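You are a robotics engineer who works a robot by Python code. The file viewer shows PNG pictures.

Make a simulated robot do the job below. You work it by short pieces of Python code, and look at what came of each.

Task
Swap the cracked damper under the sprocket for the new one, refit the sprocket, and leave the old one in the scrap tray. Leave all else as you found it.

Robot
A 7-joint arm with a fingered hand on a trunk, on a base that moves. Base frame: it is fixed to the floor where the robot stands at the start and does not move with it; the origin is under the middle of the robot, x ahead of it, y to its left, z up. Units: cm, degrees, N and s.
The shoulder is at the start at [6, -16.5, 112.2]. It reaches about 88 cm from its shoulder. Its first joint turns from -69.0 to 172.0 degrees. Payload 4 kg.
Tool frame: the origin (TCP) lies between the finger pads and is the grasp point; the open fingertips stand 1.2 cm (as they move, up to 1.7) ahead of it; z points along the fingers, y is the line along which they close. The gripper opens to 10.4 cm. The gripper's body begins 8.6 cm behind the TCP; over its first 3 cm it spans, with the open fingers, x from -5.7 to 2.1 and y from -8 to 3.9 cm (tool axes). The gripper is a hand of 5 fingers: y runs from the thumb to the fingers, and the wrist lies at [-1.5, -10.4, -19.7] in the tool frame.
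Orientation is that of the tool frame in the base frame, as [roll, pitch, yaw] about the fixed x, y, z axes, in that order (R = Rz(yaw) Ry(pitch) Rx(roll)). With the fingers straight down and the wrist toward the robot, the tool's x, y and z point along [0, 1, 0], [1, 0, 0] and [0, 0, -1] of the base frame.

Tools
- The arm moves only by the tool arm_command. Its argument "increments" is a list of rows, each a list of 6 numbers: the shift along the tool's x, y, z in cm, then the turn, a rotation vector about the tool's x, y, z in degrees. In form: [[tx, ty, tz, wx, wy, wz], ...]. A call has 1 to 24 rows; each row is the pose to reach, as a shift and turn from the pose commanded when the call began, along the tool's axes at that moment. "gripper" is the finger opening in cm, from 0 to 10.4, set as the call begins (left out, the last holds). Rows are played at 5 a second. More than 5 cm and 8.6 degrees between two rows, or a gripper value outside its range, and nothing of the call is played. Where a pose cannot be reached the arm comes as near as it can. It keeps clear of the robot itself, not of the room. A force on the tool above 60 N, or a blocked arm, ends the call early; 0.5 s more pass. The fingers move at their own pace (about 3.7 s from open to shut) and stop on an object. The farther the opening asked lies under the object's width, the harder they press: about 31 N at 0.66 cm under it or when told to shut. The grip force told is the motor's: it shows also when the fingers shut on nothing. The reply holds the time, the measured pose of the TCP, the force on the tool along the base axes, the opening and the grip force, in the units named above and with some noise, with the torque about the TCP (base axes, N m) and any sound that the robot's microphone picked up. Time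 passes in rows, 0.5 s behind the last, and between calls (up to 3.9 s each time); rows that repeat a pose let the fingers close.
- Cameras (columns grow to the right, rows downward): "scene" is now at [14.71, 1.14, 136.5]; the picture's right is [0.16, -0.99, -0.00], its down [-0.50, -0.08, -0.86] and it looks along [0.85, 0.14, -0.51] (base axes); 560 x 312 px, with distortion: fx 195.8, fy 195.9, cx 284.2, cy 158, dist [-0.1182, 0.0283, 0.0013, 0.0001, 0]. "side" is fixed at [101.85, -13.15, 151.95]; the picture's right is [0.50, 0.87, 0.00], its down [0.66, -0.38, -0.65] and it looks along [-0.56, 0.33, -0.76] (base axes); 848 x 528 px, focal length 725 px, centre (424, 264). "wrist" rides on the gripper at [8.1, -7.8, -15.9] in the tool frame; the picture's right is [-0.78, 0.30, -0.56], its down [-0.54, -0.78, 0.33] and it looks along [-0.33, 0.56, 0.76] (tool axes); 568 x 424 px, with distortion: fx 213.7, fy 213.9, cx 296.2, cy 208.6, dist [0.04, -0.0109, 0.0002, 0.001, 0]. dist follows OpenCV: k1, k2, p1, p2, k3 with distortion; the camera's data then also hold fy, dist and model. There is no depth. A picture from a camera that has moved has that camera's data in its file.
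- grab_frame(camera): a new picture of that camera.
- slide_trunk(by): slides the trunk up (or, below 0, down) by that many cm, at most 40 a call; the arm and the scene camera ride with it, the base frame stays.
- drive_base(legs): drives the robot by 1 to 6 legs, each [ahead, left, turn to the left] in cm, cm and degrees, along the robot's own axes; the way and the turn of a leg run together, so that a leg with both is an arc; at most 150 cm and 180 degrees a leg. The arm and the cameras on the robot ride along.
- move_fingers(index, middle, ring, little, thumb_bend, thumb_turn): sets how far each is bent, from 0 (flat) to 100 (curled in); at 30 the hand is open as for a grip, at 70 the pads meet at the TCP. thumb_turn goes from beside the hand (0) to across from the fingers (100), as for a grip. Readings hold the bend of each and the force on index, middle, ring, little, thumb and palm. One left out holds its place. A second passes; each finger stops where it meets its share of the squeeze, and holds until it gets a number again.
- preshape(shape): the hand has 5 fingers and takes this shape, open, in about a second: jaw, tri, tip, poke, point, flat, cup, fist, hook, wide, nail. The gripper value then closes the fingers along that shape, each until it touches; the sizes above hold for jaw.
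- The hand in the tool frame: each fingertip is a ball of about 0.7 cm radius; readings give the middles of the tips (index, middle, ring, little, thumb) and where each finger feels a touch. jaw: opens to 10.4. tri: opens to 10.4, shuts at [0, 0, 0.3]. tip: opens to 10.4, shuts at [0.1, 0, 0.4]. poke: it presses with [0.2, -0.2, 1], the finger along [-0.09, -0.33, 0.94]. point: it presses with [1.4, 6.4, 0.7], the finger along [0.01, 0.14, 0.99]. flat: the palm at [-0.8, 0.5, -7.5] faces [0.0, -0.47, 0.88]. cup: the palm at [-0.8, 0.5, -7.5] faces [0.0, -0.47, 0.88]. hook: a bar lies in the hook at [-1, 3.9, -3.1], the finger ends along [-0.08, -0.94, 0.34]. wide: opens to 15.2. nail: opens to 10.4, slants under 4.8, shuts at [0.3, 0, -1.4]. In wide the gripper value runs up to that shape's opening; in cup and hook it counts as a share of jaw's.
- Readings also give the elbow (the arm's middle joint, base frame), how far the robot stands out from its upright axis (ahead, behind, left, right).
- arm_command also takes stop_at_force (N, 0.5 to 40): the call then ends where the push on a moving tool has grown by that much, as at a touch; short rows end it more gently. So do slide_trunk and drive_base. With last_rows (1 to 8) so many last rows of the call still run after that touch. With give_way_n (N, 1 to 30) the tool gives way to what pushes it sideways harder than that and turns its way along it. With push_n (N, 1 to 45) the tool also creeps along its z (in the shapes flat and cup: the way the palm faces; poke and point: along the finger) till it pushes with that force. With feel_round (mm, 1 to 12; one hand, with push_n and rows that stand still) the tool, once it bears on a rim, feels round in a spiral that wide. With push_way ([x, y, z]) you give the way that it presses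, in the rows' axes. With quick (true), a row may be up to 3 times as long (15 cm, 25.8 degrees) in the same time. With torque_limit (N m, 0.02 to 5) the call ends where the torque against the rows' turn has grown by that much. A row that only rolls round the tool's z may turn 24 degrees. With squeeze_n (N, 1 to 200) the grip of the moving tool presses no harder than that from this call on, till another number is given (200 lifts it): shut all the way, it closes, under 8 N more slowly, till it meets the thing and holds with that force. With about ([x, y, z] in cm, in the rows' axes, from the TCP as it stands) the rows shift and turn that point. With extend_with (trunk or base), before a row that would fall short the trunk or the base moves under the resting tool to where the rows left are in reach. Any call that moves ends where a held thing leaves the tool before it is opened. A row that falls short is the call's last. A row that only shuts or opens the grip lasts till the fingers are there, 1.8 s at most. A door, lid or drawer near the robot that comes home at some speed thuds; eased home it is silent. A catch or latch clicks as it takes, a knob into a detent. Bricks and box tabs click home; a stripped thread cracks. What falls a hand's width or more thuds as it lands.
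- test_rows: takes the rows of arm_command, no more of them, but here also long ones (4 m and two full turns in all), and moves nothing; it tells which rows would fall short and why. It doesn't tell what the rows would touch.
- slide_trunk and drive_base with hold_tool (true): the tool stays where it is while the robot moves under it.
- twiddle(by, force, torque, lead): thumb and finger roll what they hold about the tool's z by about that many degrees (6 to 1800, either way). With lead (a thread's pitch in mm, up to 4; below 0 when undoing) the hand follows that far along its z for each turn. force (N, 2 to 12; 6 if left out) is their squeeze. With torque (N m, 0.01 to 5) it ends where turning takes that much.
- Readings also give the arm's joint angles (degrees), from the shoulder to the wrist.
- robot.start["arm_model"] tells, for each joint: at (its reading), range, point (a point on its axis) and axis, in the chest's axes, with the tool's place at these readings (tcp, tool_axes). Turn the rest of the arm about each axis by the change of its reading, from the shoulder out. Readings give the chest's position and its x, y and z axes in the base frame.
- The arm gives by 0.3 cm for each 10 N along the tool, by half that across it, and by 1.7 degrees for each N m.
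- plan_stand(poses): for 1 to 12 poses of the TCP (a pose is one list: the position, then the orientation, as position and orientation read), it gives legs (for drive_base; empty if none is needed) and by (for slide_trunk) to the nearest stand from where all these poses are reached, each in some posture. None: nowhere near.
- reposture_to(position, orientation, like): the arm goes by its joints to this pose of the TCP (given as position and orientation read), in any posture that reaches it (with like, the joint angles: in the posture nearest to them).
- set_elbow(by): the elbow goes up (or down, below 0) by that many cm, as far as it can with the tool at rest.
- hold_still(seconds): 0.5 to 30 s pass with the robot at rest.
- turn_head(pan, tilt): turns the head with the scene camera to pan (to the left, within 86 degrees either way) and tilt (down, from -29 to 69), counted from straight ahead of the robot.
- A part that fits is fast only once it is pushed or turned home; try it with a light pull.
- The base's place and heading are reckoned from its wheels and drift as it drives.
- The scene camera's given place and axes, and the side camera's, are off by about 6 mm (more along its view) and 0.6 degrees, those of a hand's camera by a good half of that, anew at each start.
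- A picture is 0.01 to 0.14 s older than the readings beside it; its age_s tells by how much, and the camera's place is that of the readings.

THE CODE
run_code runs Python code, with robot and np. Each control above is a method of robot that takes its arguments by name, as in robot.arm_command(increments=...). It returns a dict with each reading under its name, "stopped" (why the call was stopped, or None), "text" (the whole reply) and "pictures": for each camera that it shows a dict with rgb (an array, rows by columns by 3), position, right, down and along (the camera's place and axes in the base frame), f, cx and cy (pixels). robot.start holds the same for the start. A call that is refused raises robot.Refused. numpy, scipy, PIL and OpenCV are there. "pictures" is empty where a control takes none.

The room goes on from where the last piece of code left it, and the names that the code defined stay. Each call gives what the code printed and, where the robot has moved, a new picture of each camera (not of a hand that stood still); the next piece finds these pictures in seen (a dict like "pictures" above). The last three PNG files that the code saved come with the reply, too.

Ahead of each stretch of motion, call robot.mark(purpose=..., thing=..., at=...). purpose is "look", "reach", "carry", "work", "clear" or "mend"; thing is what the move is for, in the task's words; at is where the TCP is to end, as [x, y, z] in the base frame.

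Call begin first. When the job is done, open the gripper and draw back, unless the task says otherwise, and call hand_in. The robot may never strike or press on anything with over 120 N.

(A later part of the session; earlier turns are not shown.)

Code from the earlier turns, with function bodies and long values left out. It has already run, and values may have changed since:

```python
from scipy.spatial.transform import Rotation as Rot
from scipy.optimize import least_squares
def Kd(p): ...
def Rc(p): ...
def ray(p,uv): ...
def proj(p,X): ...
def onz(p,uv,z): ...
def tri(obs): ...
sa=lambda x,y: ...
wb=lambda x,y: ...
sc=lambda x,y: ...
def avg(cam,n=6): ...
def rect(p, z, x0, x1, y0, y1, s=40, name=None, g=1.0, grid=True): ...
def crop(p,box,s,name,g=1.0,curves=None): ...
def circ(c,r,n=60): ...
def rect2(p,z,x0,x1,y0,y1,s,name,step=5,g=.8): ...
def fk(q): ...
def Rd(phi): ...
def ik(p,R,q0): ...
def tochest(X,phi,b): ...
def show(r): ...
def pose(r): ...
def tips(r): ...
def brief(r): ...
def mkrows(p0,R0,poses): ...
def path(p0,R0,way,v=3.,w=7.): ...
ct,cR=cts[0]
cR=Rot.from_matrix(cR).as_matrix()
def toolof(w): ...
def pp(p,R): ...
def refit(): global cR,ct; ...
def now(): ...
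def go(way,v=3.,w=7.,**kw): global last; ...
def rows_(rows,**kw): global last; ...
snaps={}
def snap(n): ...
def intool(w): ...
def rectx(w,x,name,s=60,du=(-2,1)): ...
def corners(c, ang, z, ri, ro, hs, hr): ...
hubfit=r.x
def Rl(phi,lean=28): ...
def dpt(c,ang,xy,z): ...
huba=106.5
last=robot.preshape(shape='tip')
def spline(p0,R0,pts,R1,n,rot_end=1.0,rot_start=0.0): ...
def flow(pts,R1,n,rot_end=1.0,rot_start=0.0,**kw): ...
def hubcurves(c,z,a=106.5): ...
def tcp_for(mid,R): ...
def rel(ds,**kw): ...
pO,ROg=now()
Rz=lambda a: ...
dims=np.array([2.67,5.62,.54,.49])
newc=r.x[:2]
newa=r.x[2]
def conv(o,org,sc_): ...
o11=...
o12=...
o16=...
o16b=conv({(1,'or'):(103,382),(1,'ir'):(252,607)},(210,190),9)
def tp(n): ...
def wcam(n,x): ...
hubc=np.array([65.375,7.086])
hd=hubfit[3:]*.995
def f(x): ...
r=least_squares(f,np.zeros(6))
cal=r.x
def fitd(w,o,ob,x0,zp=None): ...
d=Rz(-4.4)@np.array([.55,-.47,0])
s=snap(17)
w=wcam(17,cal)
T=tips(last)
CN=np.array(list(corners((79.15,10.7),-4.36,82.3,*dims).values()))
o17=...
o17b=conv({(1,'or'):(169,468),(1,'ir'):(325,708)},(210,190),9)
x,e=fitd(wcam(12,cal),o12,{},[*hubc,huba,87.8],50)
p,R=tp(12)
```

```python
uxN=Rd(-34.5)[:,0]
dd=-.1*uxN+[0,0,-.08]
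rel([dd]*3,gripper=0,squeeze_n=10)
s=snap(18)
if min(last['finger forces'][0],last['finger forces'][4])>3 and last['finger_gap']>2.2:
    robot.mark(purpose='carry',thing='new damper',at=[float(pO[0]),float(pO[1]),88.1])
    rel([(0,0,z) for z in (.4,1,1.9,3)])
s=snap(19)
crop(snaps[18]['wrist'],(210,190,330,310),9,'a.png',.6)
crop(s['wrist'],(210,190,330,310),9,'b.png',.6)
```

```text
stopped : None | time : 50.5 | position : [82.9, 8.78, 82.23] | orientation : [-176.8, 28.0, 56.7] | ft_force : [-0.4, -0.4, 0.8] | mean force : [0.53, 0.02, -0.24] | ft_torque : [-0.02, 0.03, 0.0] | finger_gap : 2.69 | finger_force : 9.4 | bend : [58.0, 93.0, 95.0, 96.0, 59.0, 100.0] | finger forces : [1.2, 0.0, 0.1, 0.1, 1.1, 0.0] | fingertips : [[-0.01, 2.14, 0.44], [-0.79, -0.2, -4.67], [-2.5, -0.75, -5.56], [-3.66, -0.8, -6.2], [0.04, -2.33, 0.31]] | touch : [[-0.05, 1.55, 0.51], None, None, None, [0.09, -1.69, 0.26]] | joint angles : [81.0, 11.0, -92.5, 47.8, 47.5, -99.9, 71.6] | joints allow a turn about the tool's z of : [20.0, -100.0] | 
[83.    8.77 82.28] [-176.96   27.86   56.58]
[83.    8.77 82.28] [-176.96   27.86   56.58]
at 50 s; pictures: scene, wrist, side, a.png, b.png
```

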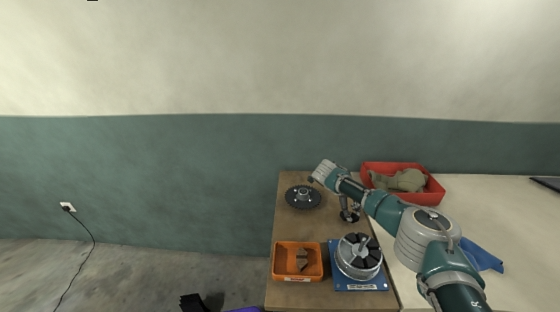

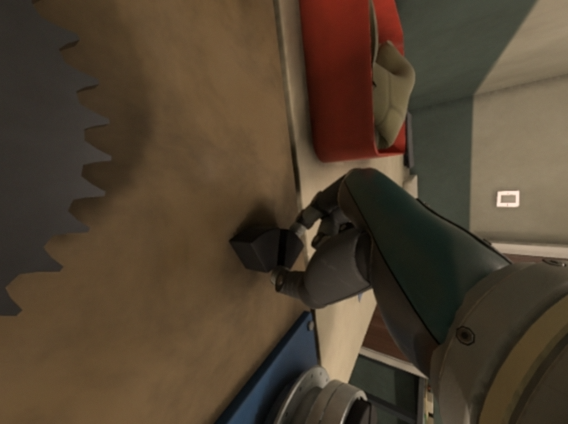

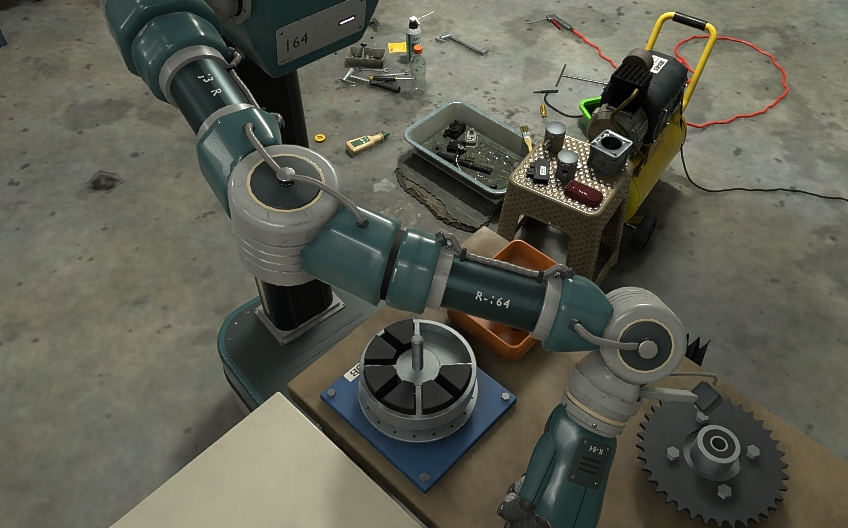

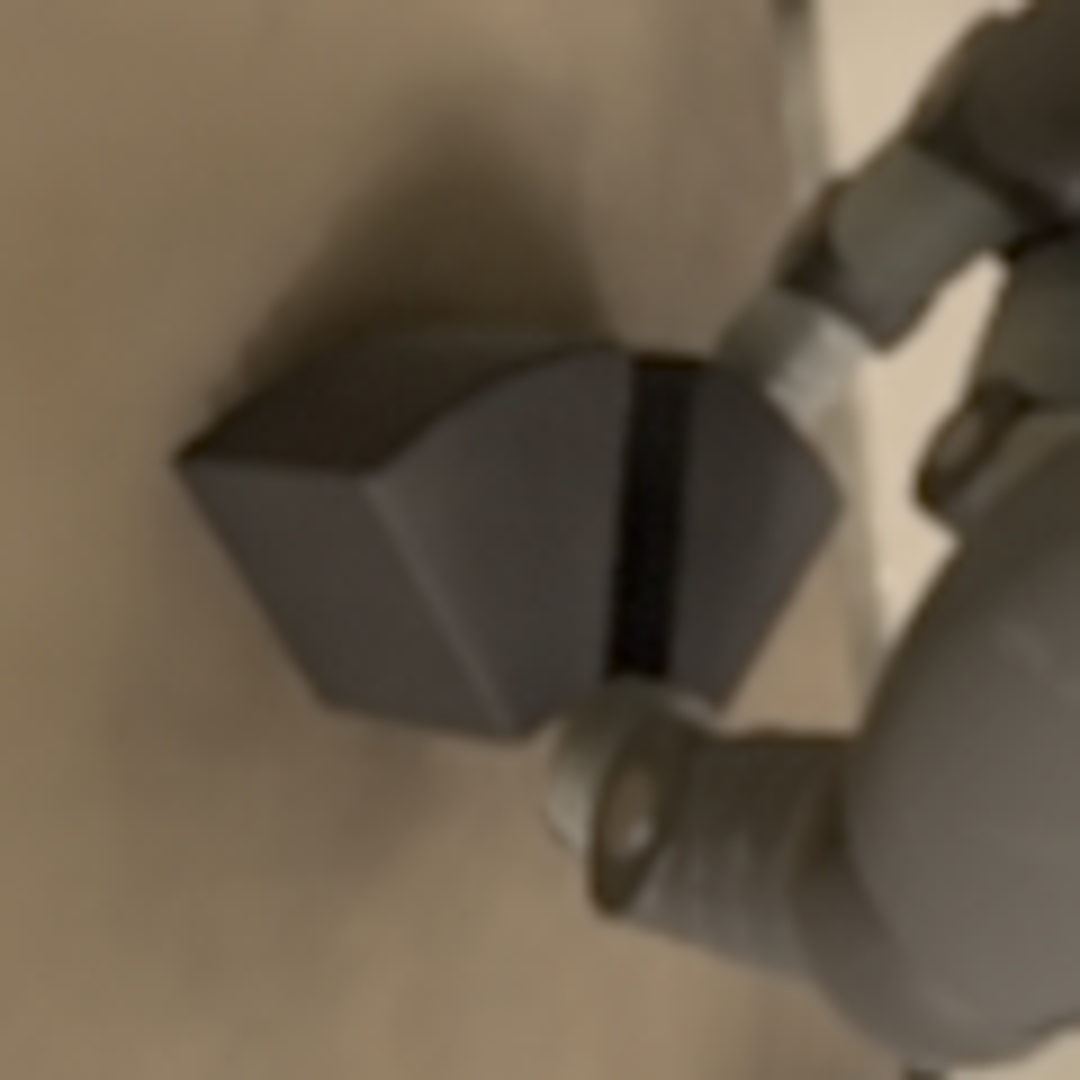

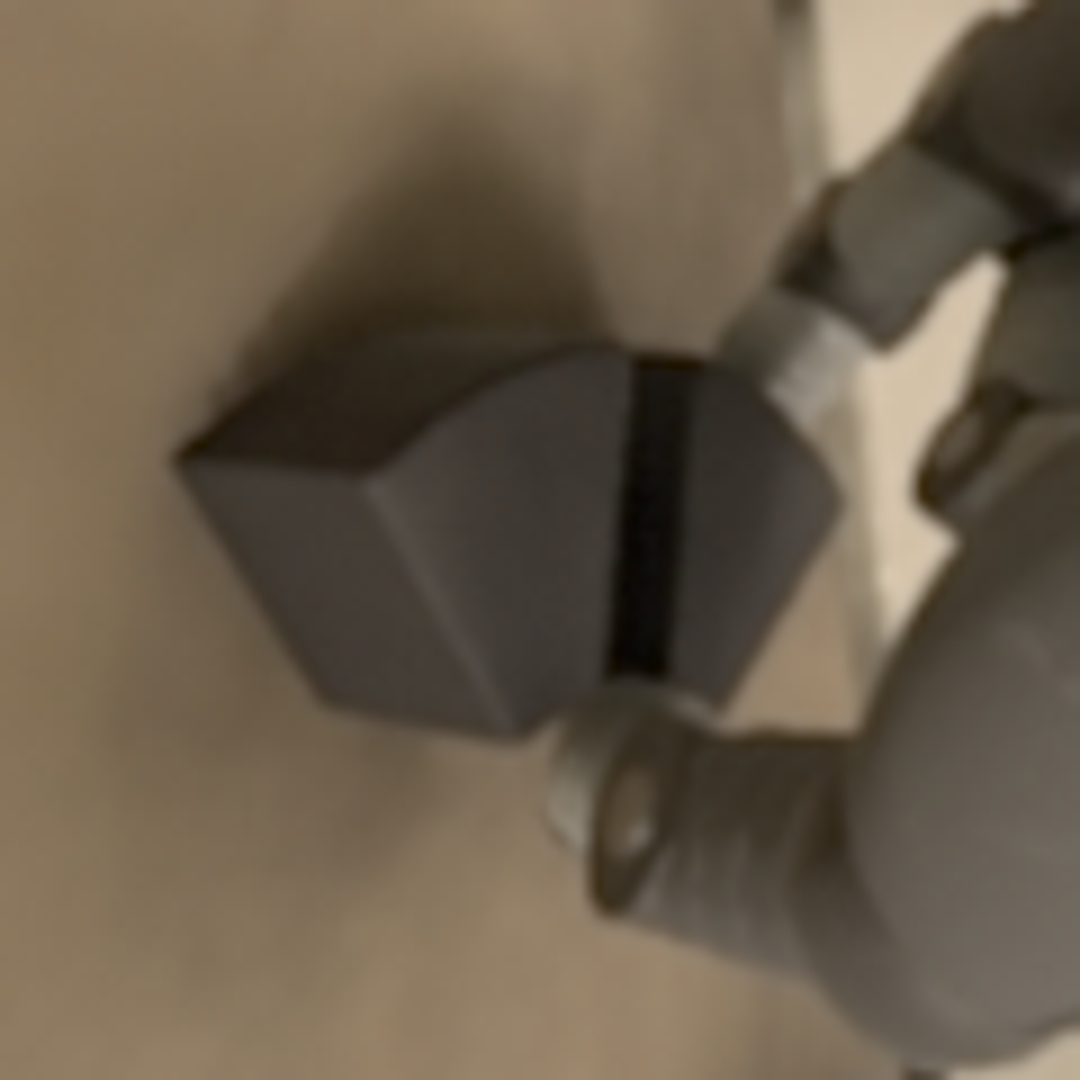

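```python
last=robot.hold_still(seconds=.5);brief(last)
if min(last['finger forces'][0],last['finger forces'][4])>3 and last['finger_gap']>2.2:
    robot.mark(purpose='carry',thing='new damper',at=[float(pO[0]),float(pO[1]),88.1])
    rel([(0,0,z) for z in (.4,1,1.9,3)])
s=snap(19)
crop(s['wrist'],(210,190,330,310),9,'b.png',.6)
```

```text
stopped : None | time : 51.0 | position : [82.89, 8.79, 82.21] | orientation : [-176.8, 28.0, 56.7] | ft_force : [0.3, 0.2, -0.1] | mean force : [-0.28, 0.28, -0.28] | ft_torque : [-0.01, 0.03, 0.03] | finger_gap : 2.75 | finger_force : 9.7 | bend : [60.0, 96.0, 98.0, 99.0, 59.0, 100.0] | finger forces : [8.7, 0.1, 0.1, 0.0, 8.7, 0.0] | fingertips : [[0.09, 1.88, 0.38], [-0.83, -0.31, -5.2], [-2.58, -0.71, -5.98], [-3.64, -0.86, -6.55], [0.01, -2.13, 0.22]] | touch : [[0.04, 1.5, 0.38], None, None, None, [0.1, -1.66, 0.17]] | joint angles : [81.0, 11.0, -92.5, 47.8, 47.5, -99.9, 71.6] | 
stopped : None | time : 52.3 | position : [82.98, 8.91, 85.24] | orientation : [-176.8, 28.0, 56.7] | ft_force : [-0.3, -0.7, -1.2] | ft_torque : [0.0, -0.01, -0.01] | finger_gap : 2.75 | finger_force : 9.9 | bend : [60.0, 100.0, 100.0, 100.0, 59.0, 100.0] | finger forces : [8.7, 0.0, 0.1, 0.1, 8.7, 0.0] | fingertips : [[0.06, 2.02, 0.34], [-0.8, -0.22, -5.83], [-2.53, -0.54, -6.52], [-3.71, -0.59, -6.95], [0.09, -2.26, 0.33]] | touch : [[0.01, 1.47, 0.36], None, None, None, [0.05, -1.54, 0.22]] | joint angles : [84.1, 11.7, -93.3, 49.6, 49.8, -101.9, 71.0] | joints allow a turn about the tool's z of : [20.0, -100.0] | 
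[82.94  8.72 85.31] [-176.84   28.03   56.73]
at 52 s; pictures: scene, wrist, side, b.png
```

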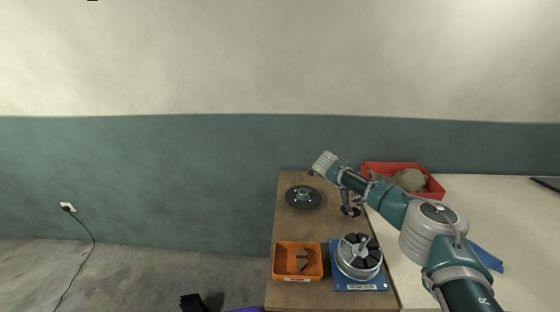

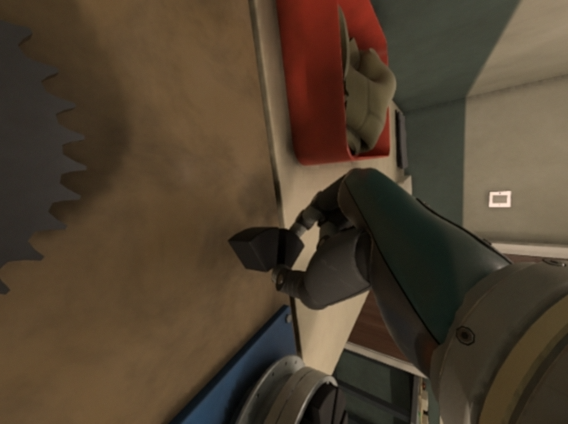

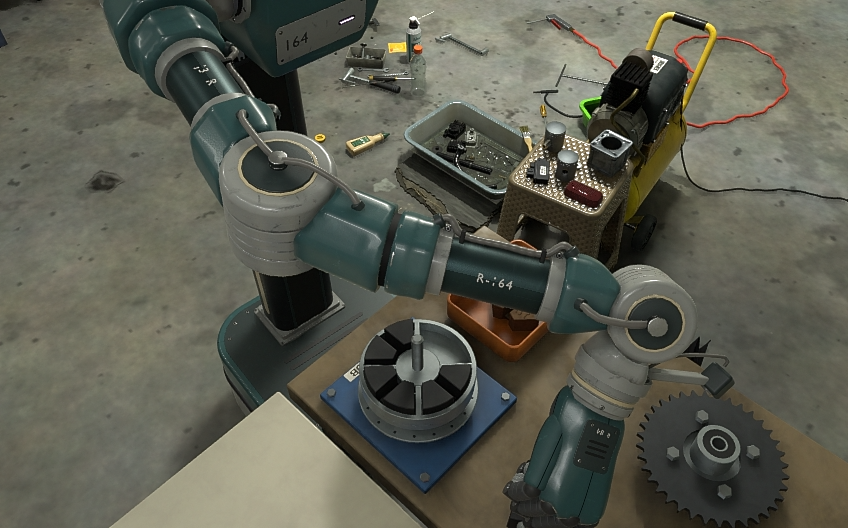

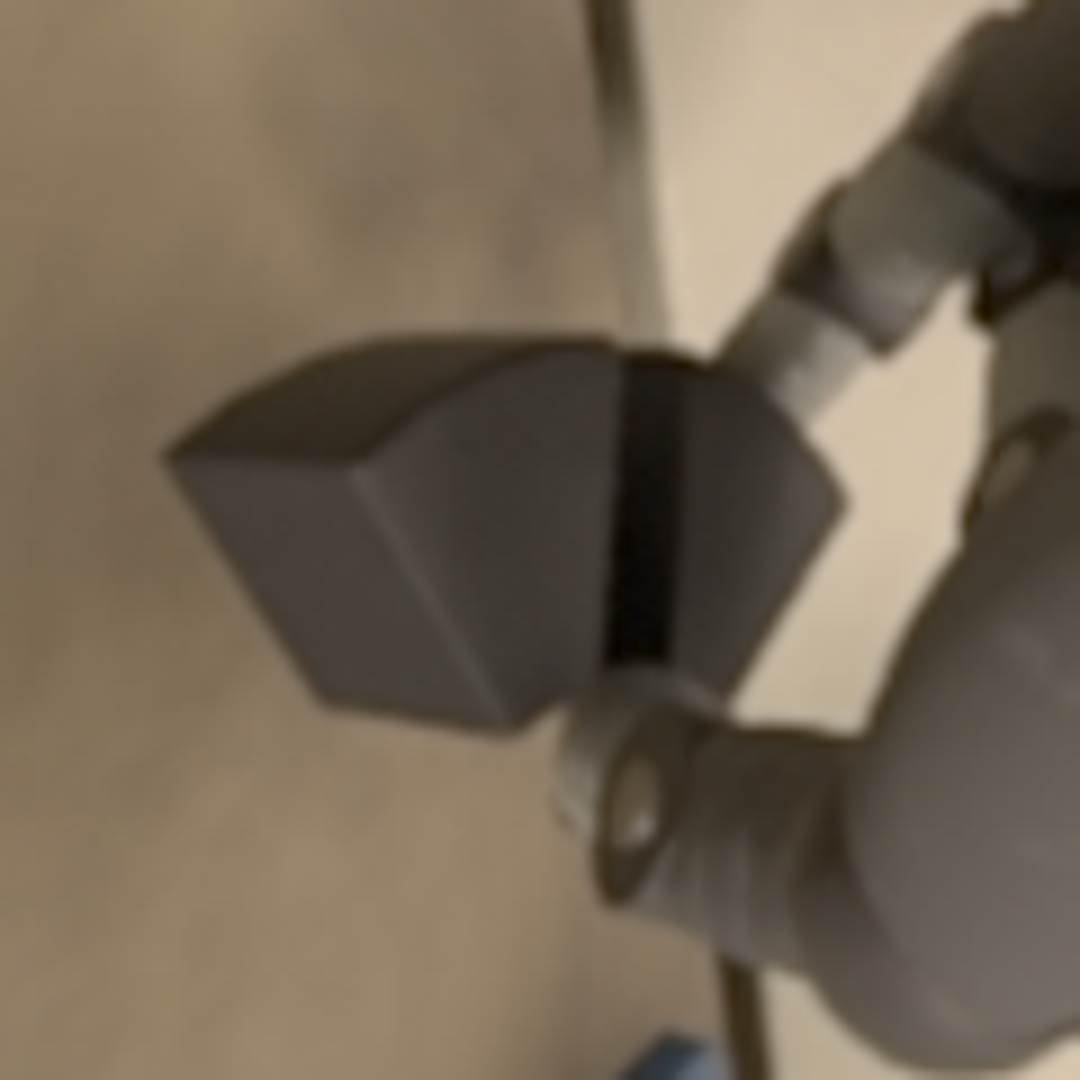

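```python
p0,R0=now()
ps=spline(p0,R0,[(81.5,10.5,89.5),(77,14.5,92.8),(71,16.3,93.2),(66.6,14,92),(65.88,11.3,90.5)],ROg,20,.88)
rows=mkrows(p0,R0,ps)
t=robot.test_rows(increments=rows)['text'];print(t)
if t.startswith('every'): rows_(rows)
s=snap(20)
crop(s['wrist'],(190,190,330,330),8,'a.png',.6)
crop(s['side'],(390,290,500,390),10,'b.png',.55)
crop(snaps[15]['side'],(390,290,500,390),10,'c.png',.7)
```

```text
every row is in reach
fingertips at the last pose, as now bent (base frame): [[66.5, 13.1, 90.0], [63.9, 11.7, 95.9], [65.0, 11.2, 97.3], [65.8, 10.9, 98.3], [65.4, 9.0, 90.2]]
stopped : None | time : 56.6 | position : [65.68, 11.19, 90.44] | orientation : [-177.1, 27.6, 167.9] | ft_force : [-0.4, -0.4, -0.3] | ft_torque : [0.01, 0.0, 0.04] | finger_gap : 2.75 | finger_force : 10.4 | bend : [60.0, 100.0, 100.0, 100.0, 59.0, 100.0] | finger forces : [8.8, 0.1, 0.0, 0.1, 8.5, 0.1] | fingertips : [[0.06, 2.02, 0.34], [-0.8, -0.22, -5.83], [-2.53, -0.54, -6.52], [-3.71, -0.59, -6.95], [0.09, -2.26, 0.33]] | touch : [[0.06, 1.49, 0.44], None, None, None, [0.07, -1.59, 0.11]] | joint angles : [89.0, 59.1, -94.3, 125.9, 58.2, -52.1, 1.0] | joints allow a turn about the tool's z of : [90.0, -200.0] | 
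[65.81 11.15 90.37] [-177.1    27.58  167.92]
at 57 s; pictures: scene, wrist, side, a.png, b.png, c.png
```

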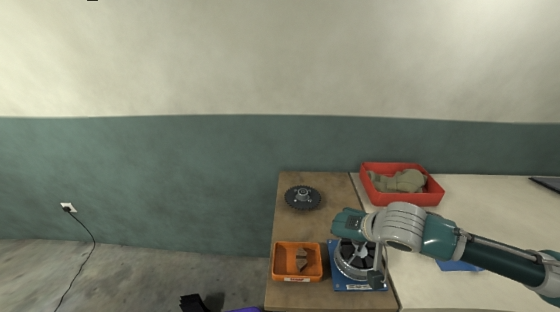

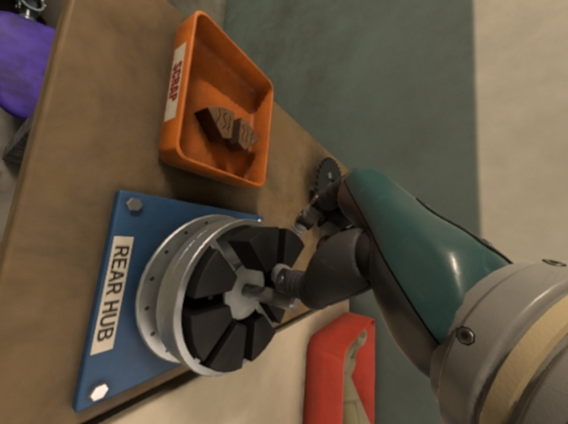

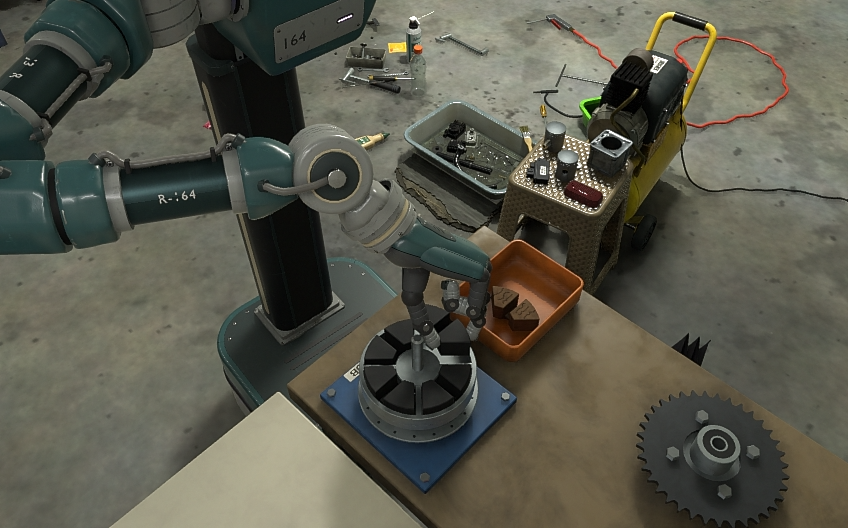

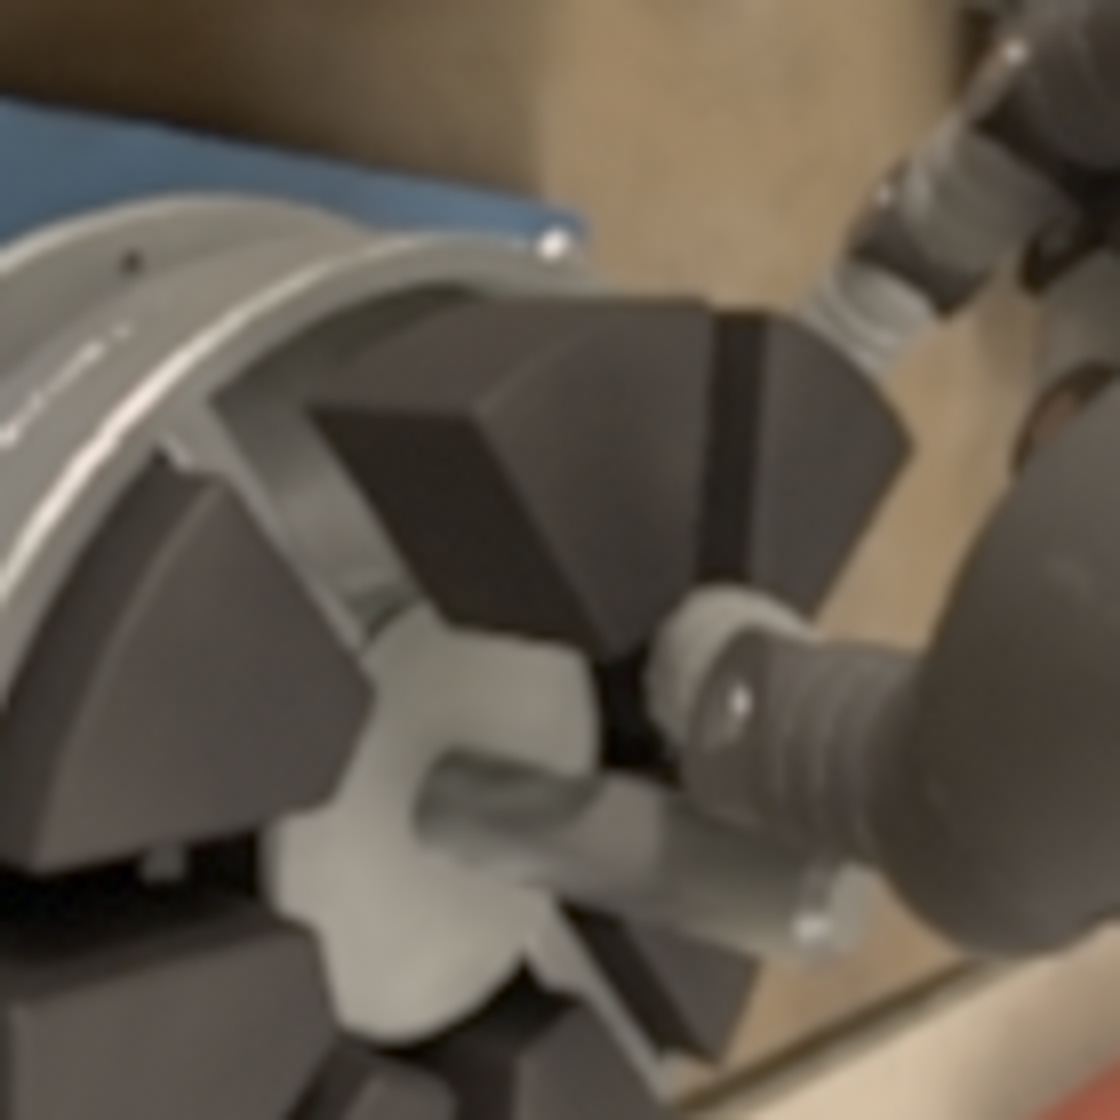

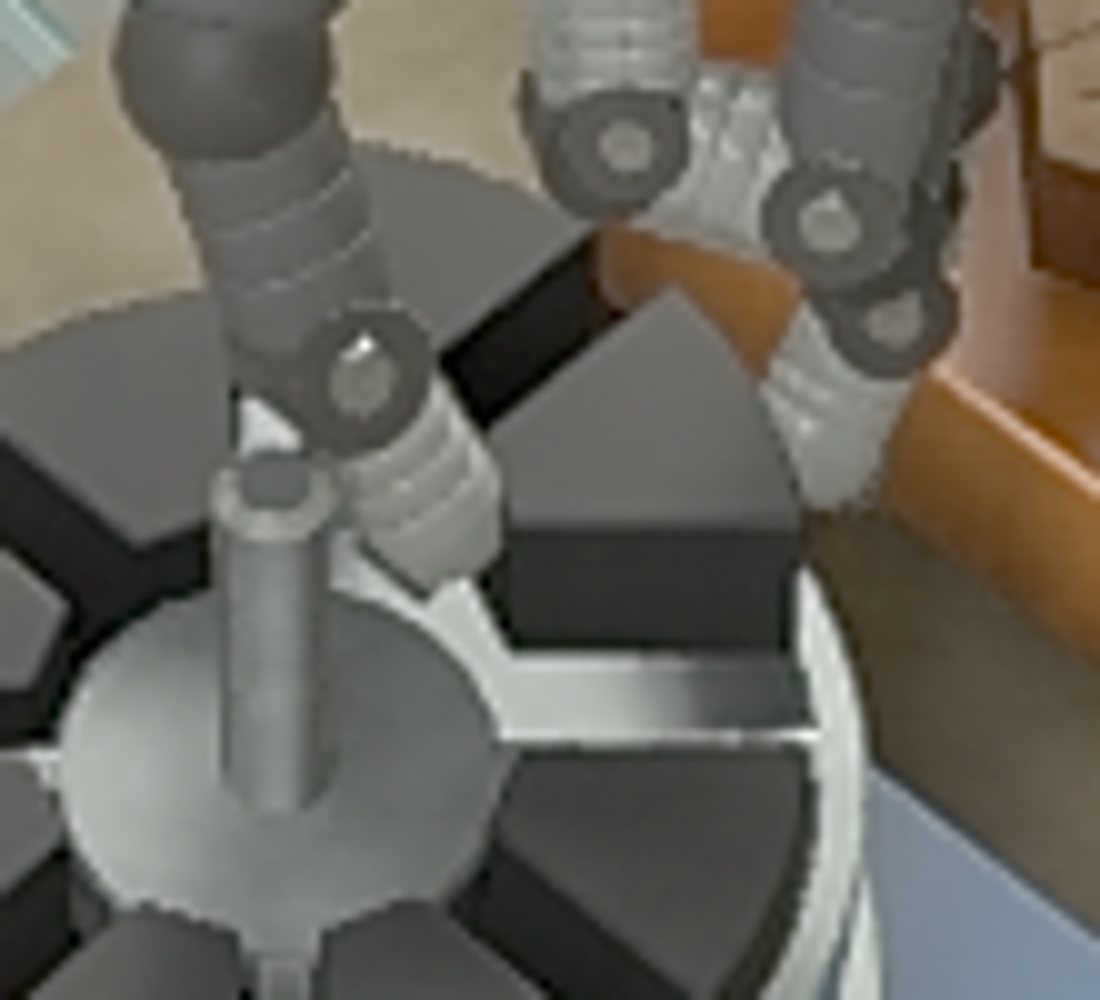

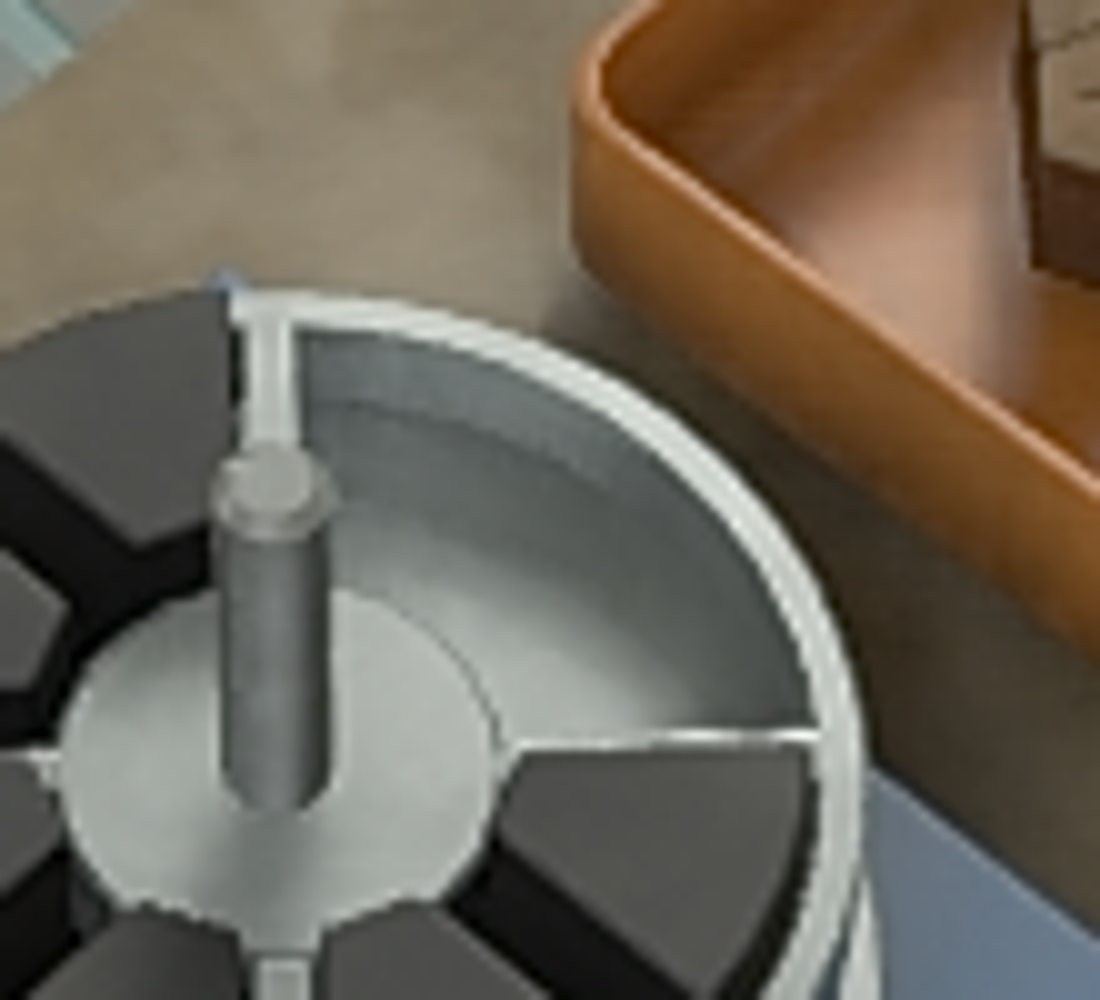

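```python
oS=conv({(1,'os'):(598,226),(-1,'os'):(678,287),(-1,'or'):(804,524),(-1,'ir'):(510,529)},(390,290),10)
oSb=conv({(-1,'or'):(794,650),(-1,'ir'):(512,653)},(390,290),10)
oW=conv({(1,'or'):(470,413),(1,'ir'):(615,660),(1,'os'):(714,304),(-1,'os'):(768,313),(-1,'or'):(916,444)},(190,190),8)
oWb=conv({(1,'or'):(303,406),(1,'ir'):(445,627)},(190,190),8)
oH=conv({(1,-1,'or'):(228,480),(1,-1,'ir'):(378,690),(1,-1,'is'):(328,802),(1,-1,'os'):(35,875),(1,1,'os'):(15,1005),(1,1,'is'):(318,925),(1,1,'ir'):(340,1035)},(190,190),8)
def f(x):
    w=wcam(20,cal+x)
    return np.concatenate([proj(w,corners(hubc,huba+90*k,87.8,*hd)[(sg,n)])[0]-uv for (k,sg,n),uv in oH.items()]+[x[:3]/.1*.7,x[3:]/.15*.7])
r=least_squares(f,np.zeros(6));print(r.x.round(2),r.fun.std());w20=wcam(20,cal+r.x)
L=corners((0,0),0,0,*dims)
def place(x,P_): return (Rot.from_rotvec([x[4],x[5],0],degrees=True).as_matrix()@Rz(x[3])@(P_-[4,0,0]).T).T+x[:3]
def f(x):
    e=[]
    for cam,o,dz in ((s['side'],oS,0),(s['side'],oSb,2.2),(w20,oW,0),(w20,oWb,2.2)):
        for n,uv in o.items(): e+=list(proj(cam,place(x,L[n]-[0,0,dz]))[0]-uv)
    return np.array(e)
r=least_squares(f,[64.2,10.9,90.4,106.5,0,0]);print(r.x.round(2),r.fun.std())
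Tg=corners(hubc,huba,0,*dims)
for n in L: print(n,(place(r.x,L[n]-[0,0,2.2])-Tg[n]).round(2))
```

```text
[ 0.03  0.01  0.    0.04 -0.01 -0.02] 0.5107067831879766
[ 64.1   10.84  90.34 105.39  -0.64  -1.49] 0.3479108212839916
(1, 'is') [-0.11 -0.1  88.15]
(1, 'ir') [-0.12 -0.08 88.14]
(1, 'or') [-0.09 -0.03 88.06]
(1, 'os') [-0.05 -0.08 88.1 ]
(-1, 'is') [-0.1  -0.12 88.18]
(-1, 'ir') [-0.11 -0.14 88.21]
(-1, 'or') [-0.06 -0.17 88.22]
(-1, 'os') [-0.05 -0.1  88.13]
at 57 s; pictures: none, as the robot has not moved
```

```python
robot.mark(purpose='carry',thing='new damper',at=[65.85,11.3,88.1])
rel([(.1,.14,-z,0,0,1.0) for z in (.3,.6,.9,1.15,1.4,1.65,1.9,2.1,2.25,2.4,2.55,2.7)],stop_at_force=3)
s=snap(21)
crop(s['wrist'],(190,190,330,330),8,'a.png',.6)
crop(s['side'],(390,290,500,390),10,'b.png',.55,[np.array(list(corners(hubc,huba,87.8,*hd).values()))])
```

```text
stopped : stopped in row 12: the force on the tool changed by as much as was asked; the commanded pose now lies on the row's line, as far along as the tool got | time : 59.5 | position : [65.85, 11.14, 88.19] | orientation : [-177.0, 27.4, 168.9] | ft_force : [0.4, 0.1, -0.5] | ft_torque : [0.01, 0.02, 0.01] | finger_gap : 2.71 | finger_force : 10.0 | bend : [60.0, 100.0, 100.0, 100.0, 59.0, 100.0] | finger forces : [9.0, 0.0, 0.1, 0.0, 8.9, 0.0] | fingertips : [[0.06, 2.02, 0.34], [-0.8, -0.22, -5.83], [-2.53, -0.54, -6.52], [-3.71, -0.59, -6.95], [0.04, -2.2, 0.27]] | touch : [[0.02, 1.46, 0.39], None, None, None, [0.13, -1.7, 0.34]] | joint angles : [86.0, 58.9, -95.1, 124.8, 55.4, -49.7, 0.4] | joints allow a turn about the tool's z of : [90.0, -210.0] | stopped in row 12 : the force on the tool changed by as much as was asked; the commanded pose now lies on the row's line, as far along as the tool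 got | 
[66.03 11.19 88.13] [-177.     27.4   168.84]
at 60 s; pictures: scene, wrist, side, a.png, b.png
```

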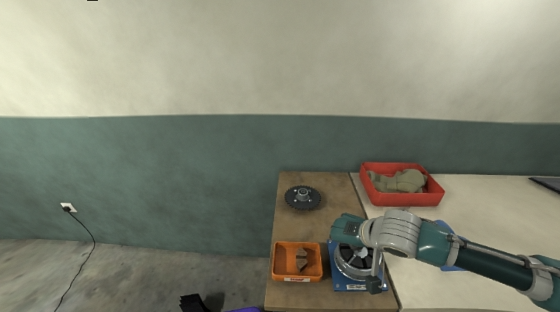

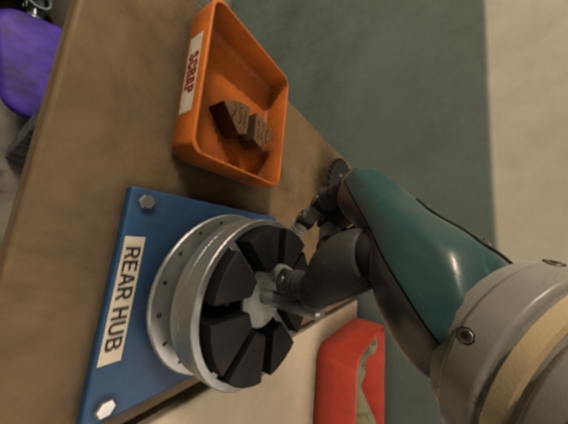

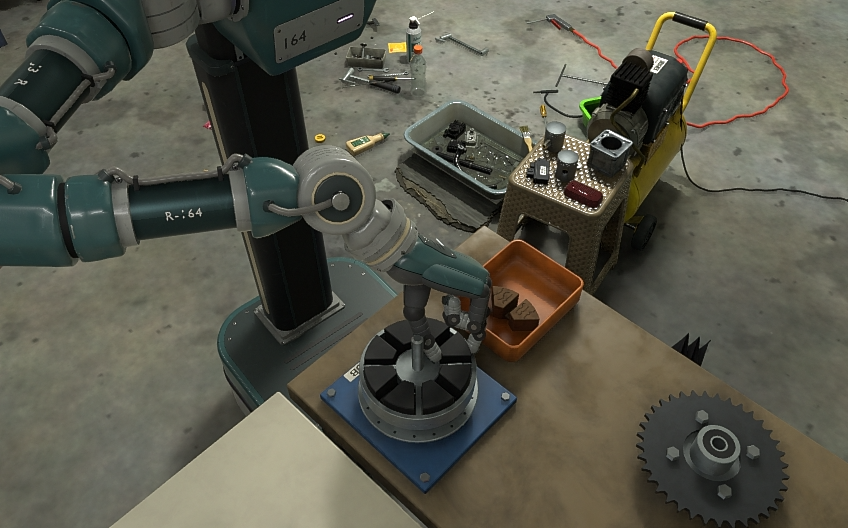

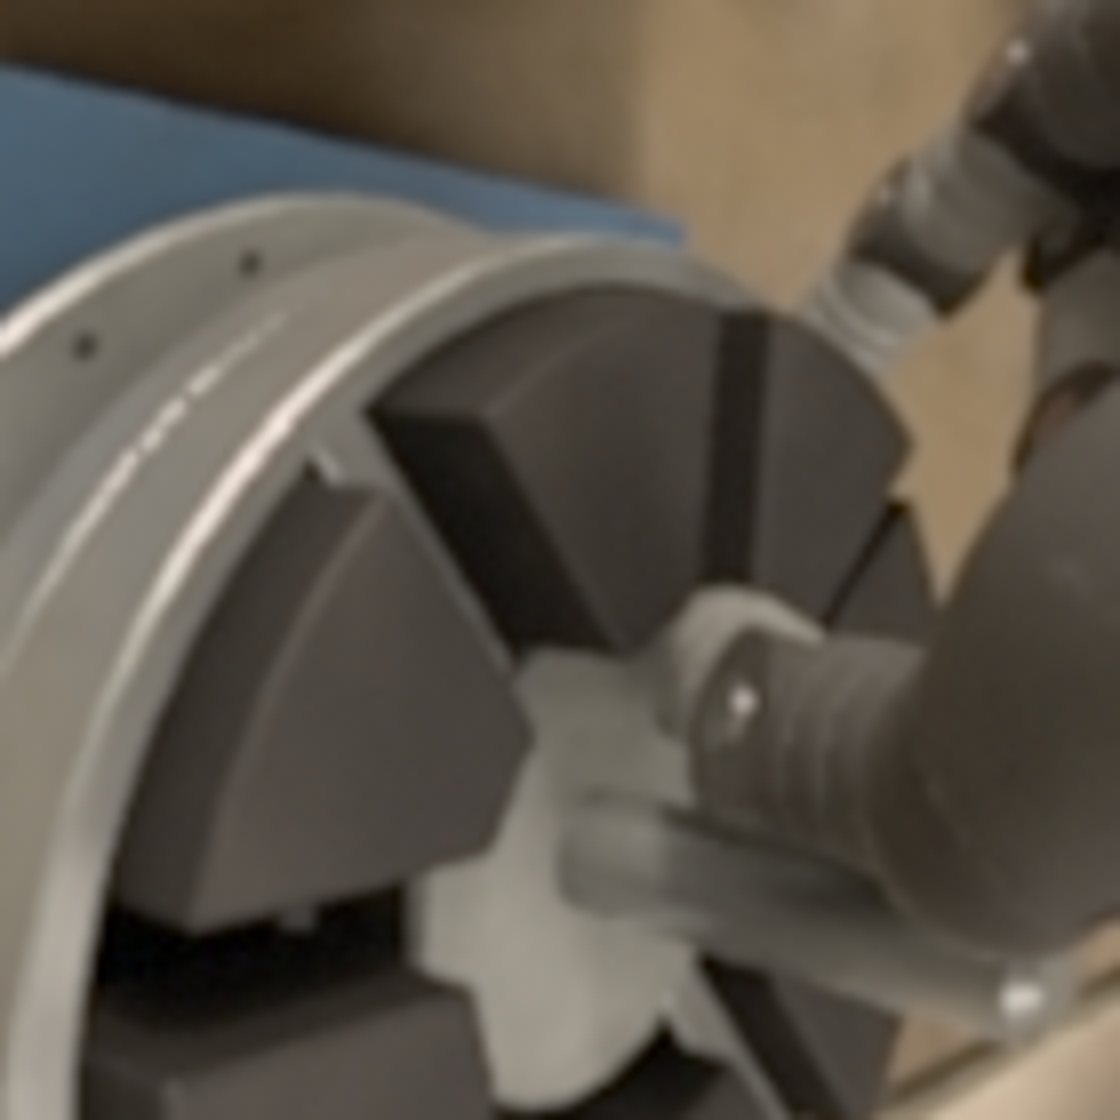

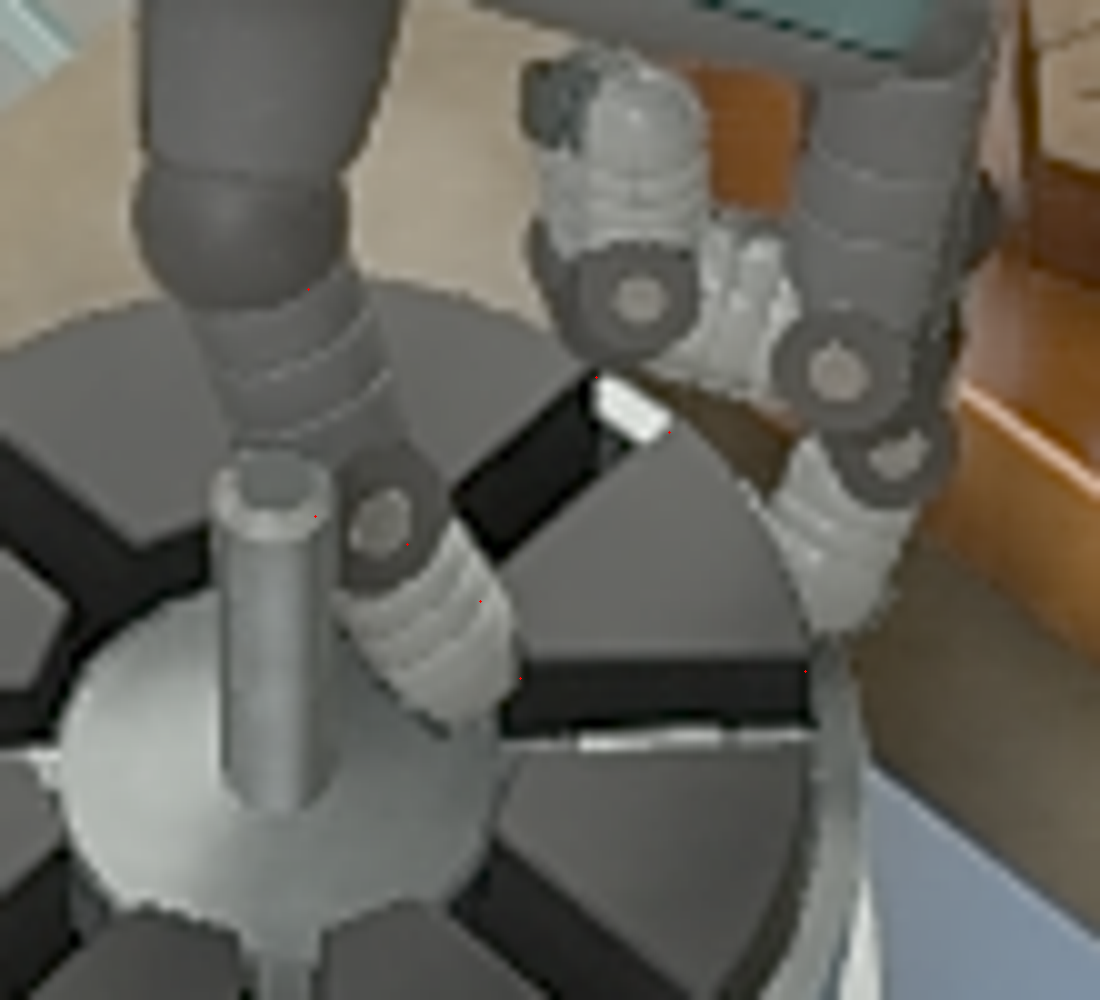

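```python
robot.mark(purpose='clear',thing='new damper',at=[66.3,14,95])
rows_([[0]*6],gripper=3.6)
s=snap(22)
rel([(0,0,.4),(0,0,1),(-.05,.15,1.8),(-.05,.7,3.2),(.1,1.6,5),(.4,2.8,6.8)])
s=snap(23)
allc=[np.array(list(corners(hubc,huba+90*k,87.8,*hd).values())) for k in range(4)]
crop(wcam(23,cal),(120,210,290,400),6,'a.png',.6,allc)
crop(s['side'],(350,300,490,440),8,'b.png',.55,allc)
```

```text
stopped : None | time : 61.0 | position : [66.03, 11.37, 88.1] | orientation : [-176.9, 27.4, 168.7] | ft_force : [-0.2, 1.6, 0.7] | mean force : [-0.49, 1.01, 0.48] | ft_torque : [-0.06, 0.01, -0.03] | finger_gap : 3.49 | finger_force : 0.0 | bend : [56.0, 100.0, 100.0, 100.0, 55.0, 100.0] | finger forces : [0.0, 0.1, 0.0, 0.0, 2.7, 0.1] | fingertips : [[0.05, 2.41, 0.46], [-0.8, -0.22, -5.83], [-2.53, -0.54, -6.52], [-3.71, -0.59, -6.95], [0.06, -2.46, 0.31]] | touch : [None, None, None, None, [-0.62, -4.01, -1.32]] | joint angles : [86.0, 58.8, -95.1, 124.7, 55.3, -49.7, 0.4] | joints allow a turn about the tool's z of : [90.0, -210.0] | 
[66.01 11.39 88.18] [-177.07   27.56  168.81]
stopped : None | time : 63.3 | position : [66.45, 14.04, 94.87] | orientation : [-177.1, 27.5, 169.0] | ft_force : [-0.1, 0.0, -0.1] | ft_torque : [0.02, -0.01, -0.01] | finger_gap : 3.59 | finger_force : 0.1 | bend : [55.0, 93.0, 95.0, 96.0, 56.0, 100.0] | finger forces : [0.1, 0.1, 0.0, 0.0, 0.1, 0.0] | fingertips : [[0.1, 2.45, 0.42], [-0.86, -0.4, -4.65], [-2.47, -0.73, -5.61], [-3.51, -0.73, -6.18], [0.0, -2.65, 0.33]] | joint angles : [93.0, 53.8, -90.1, 123.3, 65.1, -57.1, -0.1] | joints allow a turn about the tool's z of : [90.0, -190.0] | 
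[66.39 14.1  94.91] [-177.07   27.45  168.83]
at 63 s; pictures: scene, wrist, side, a.png, b.png
```

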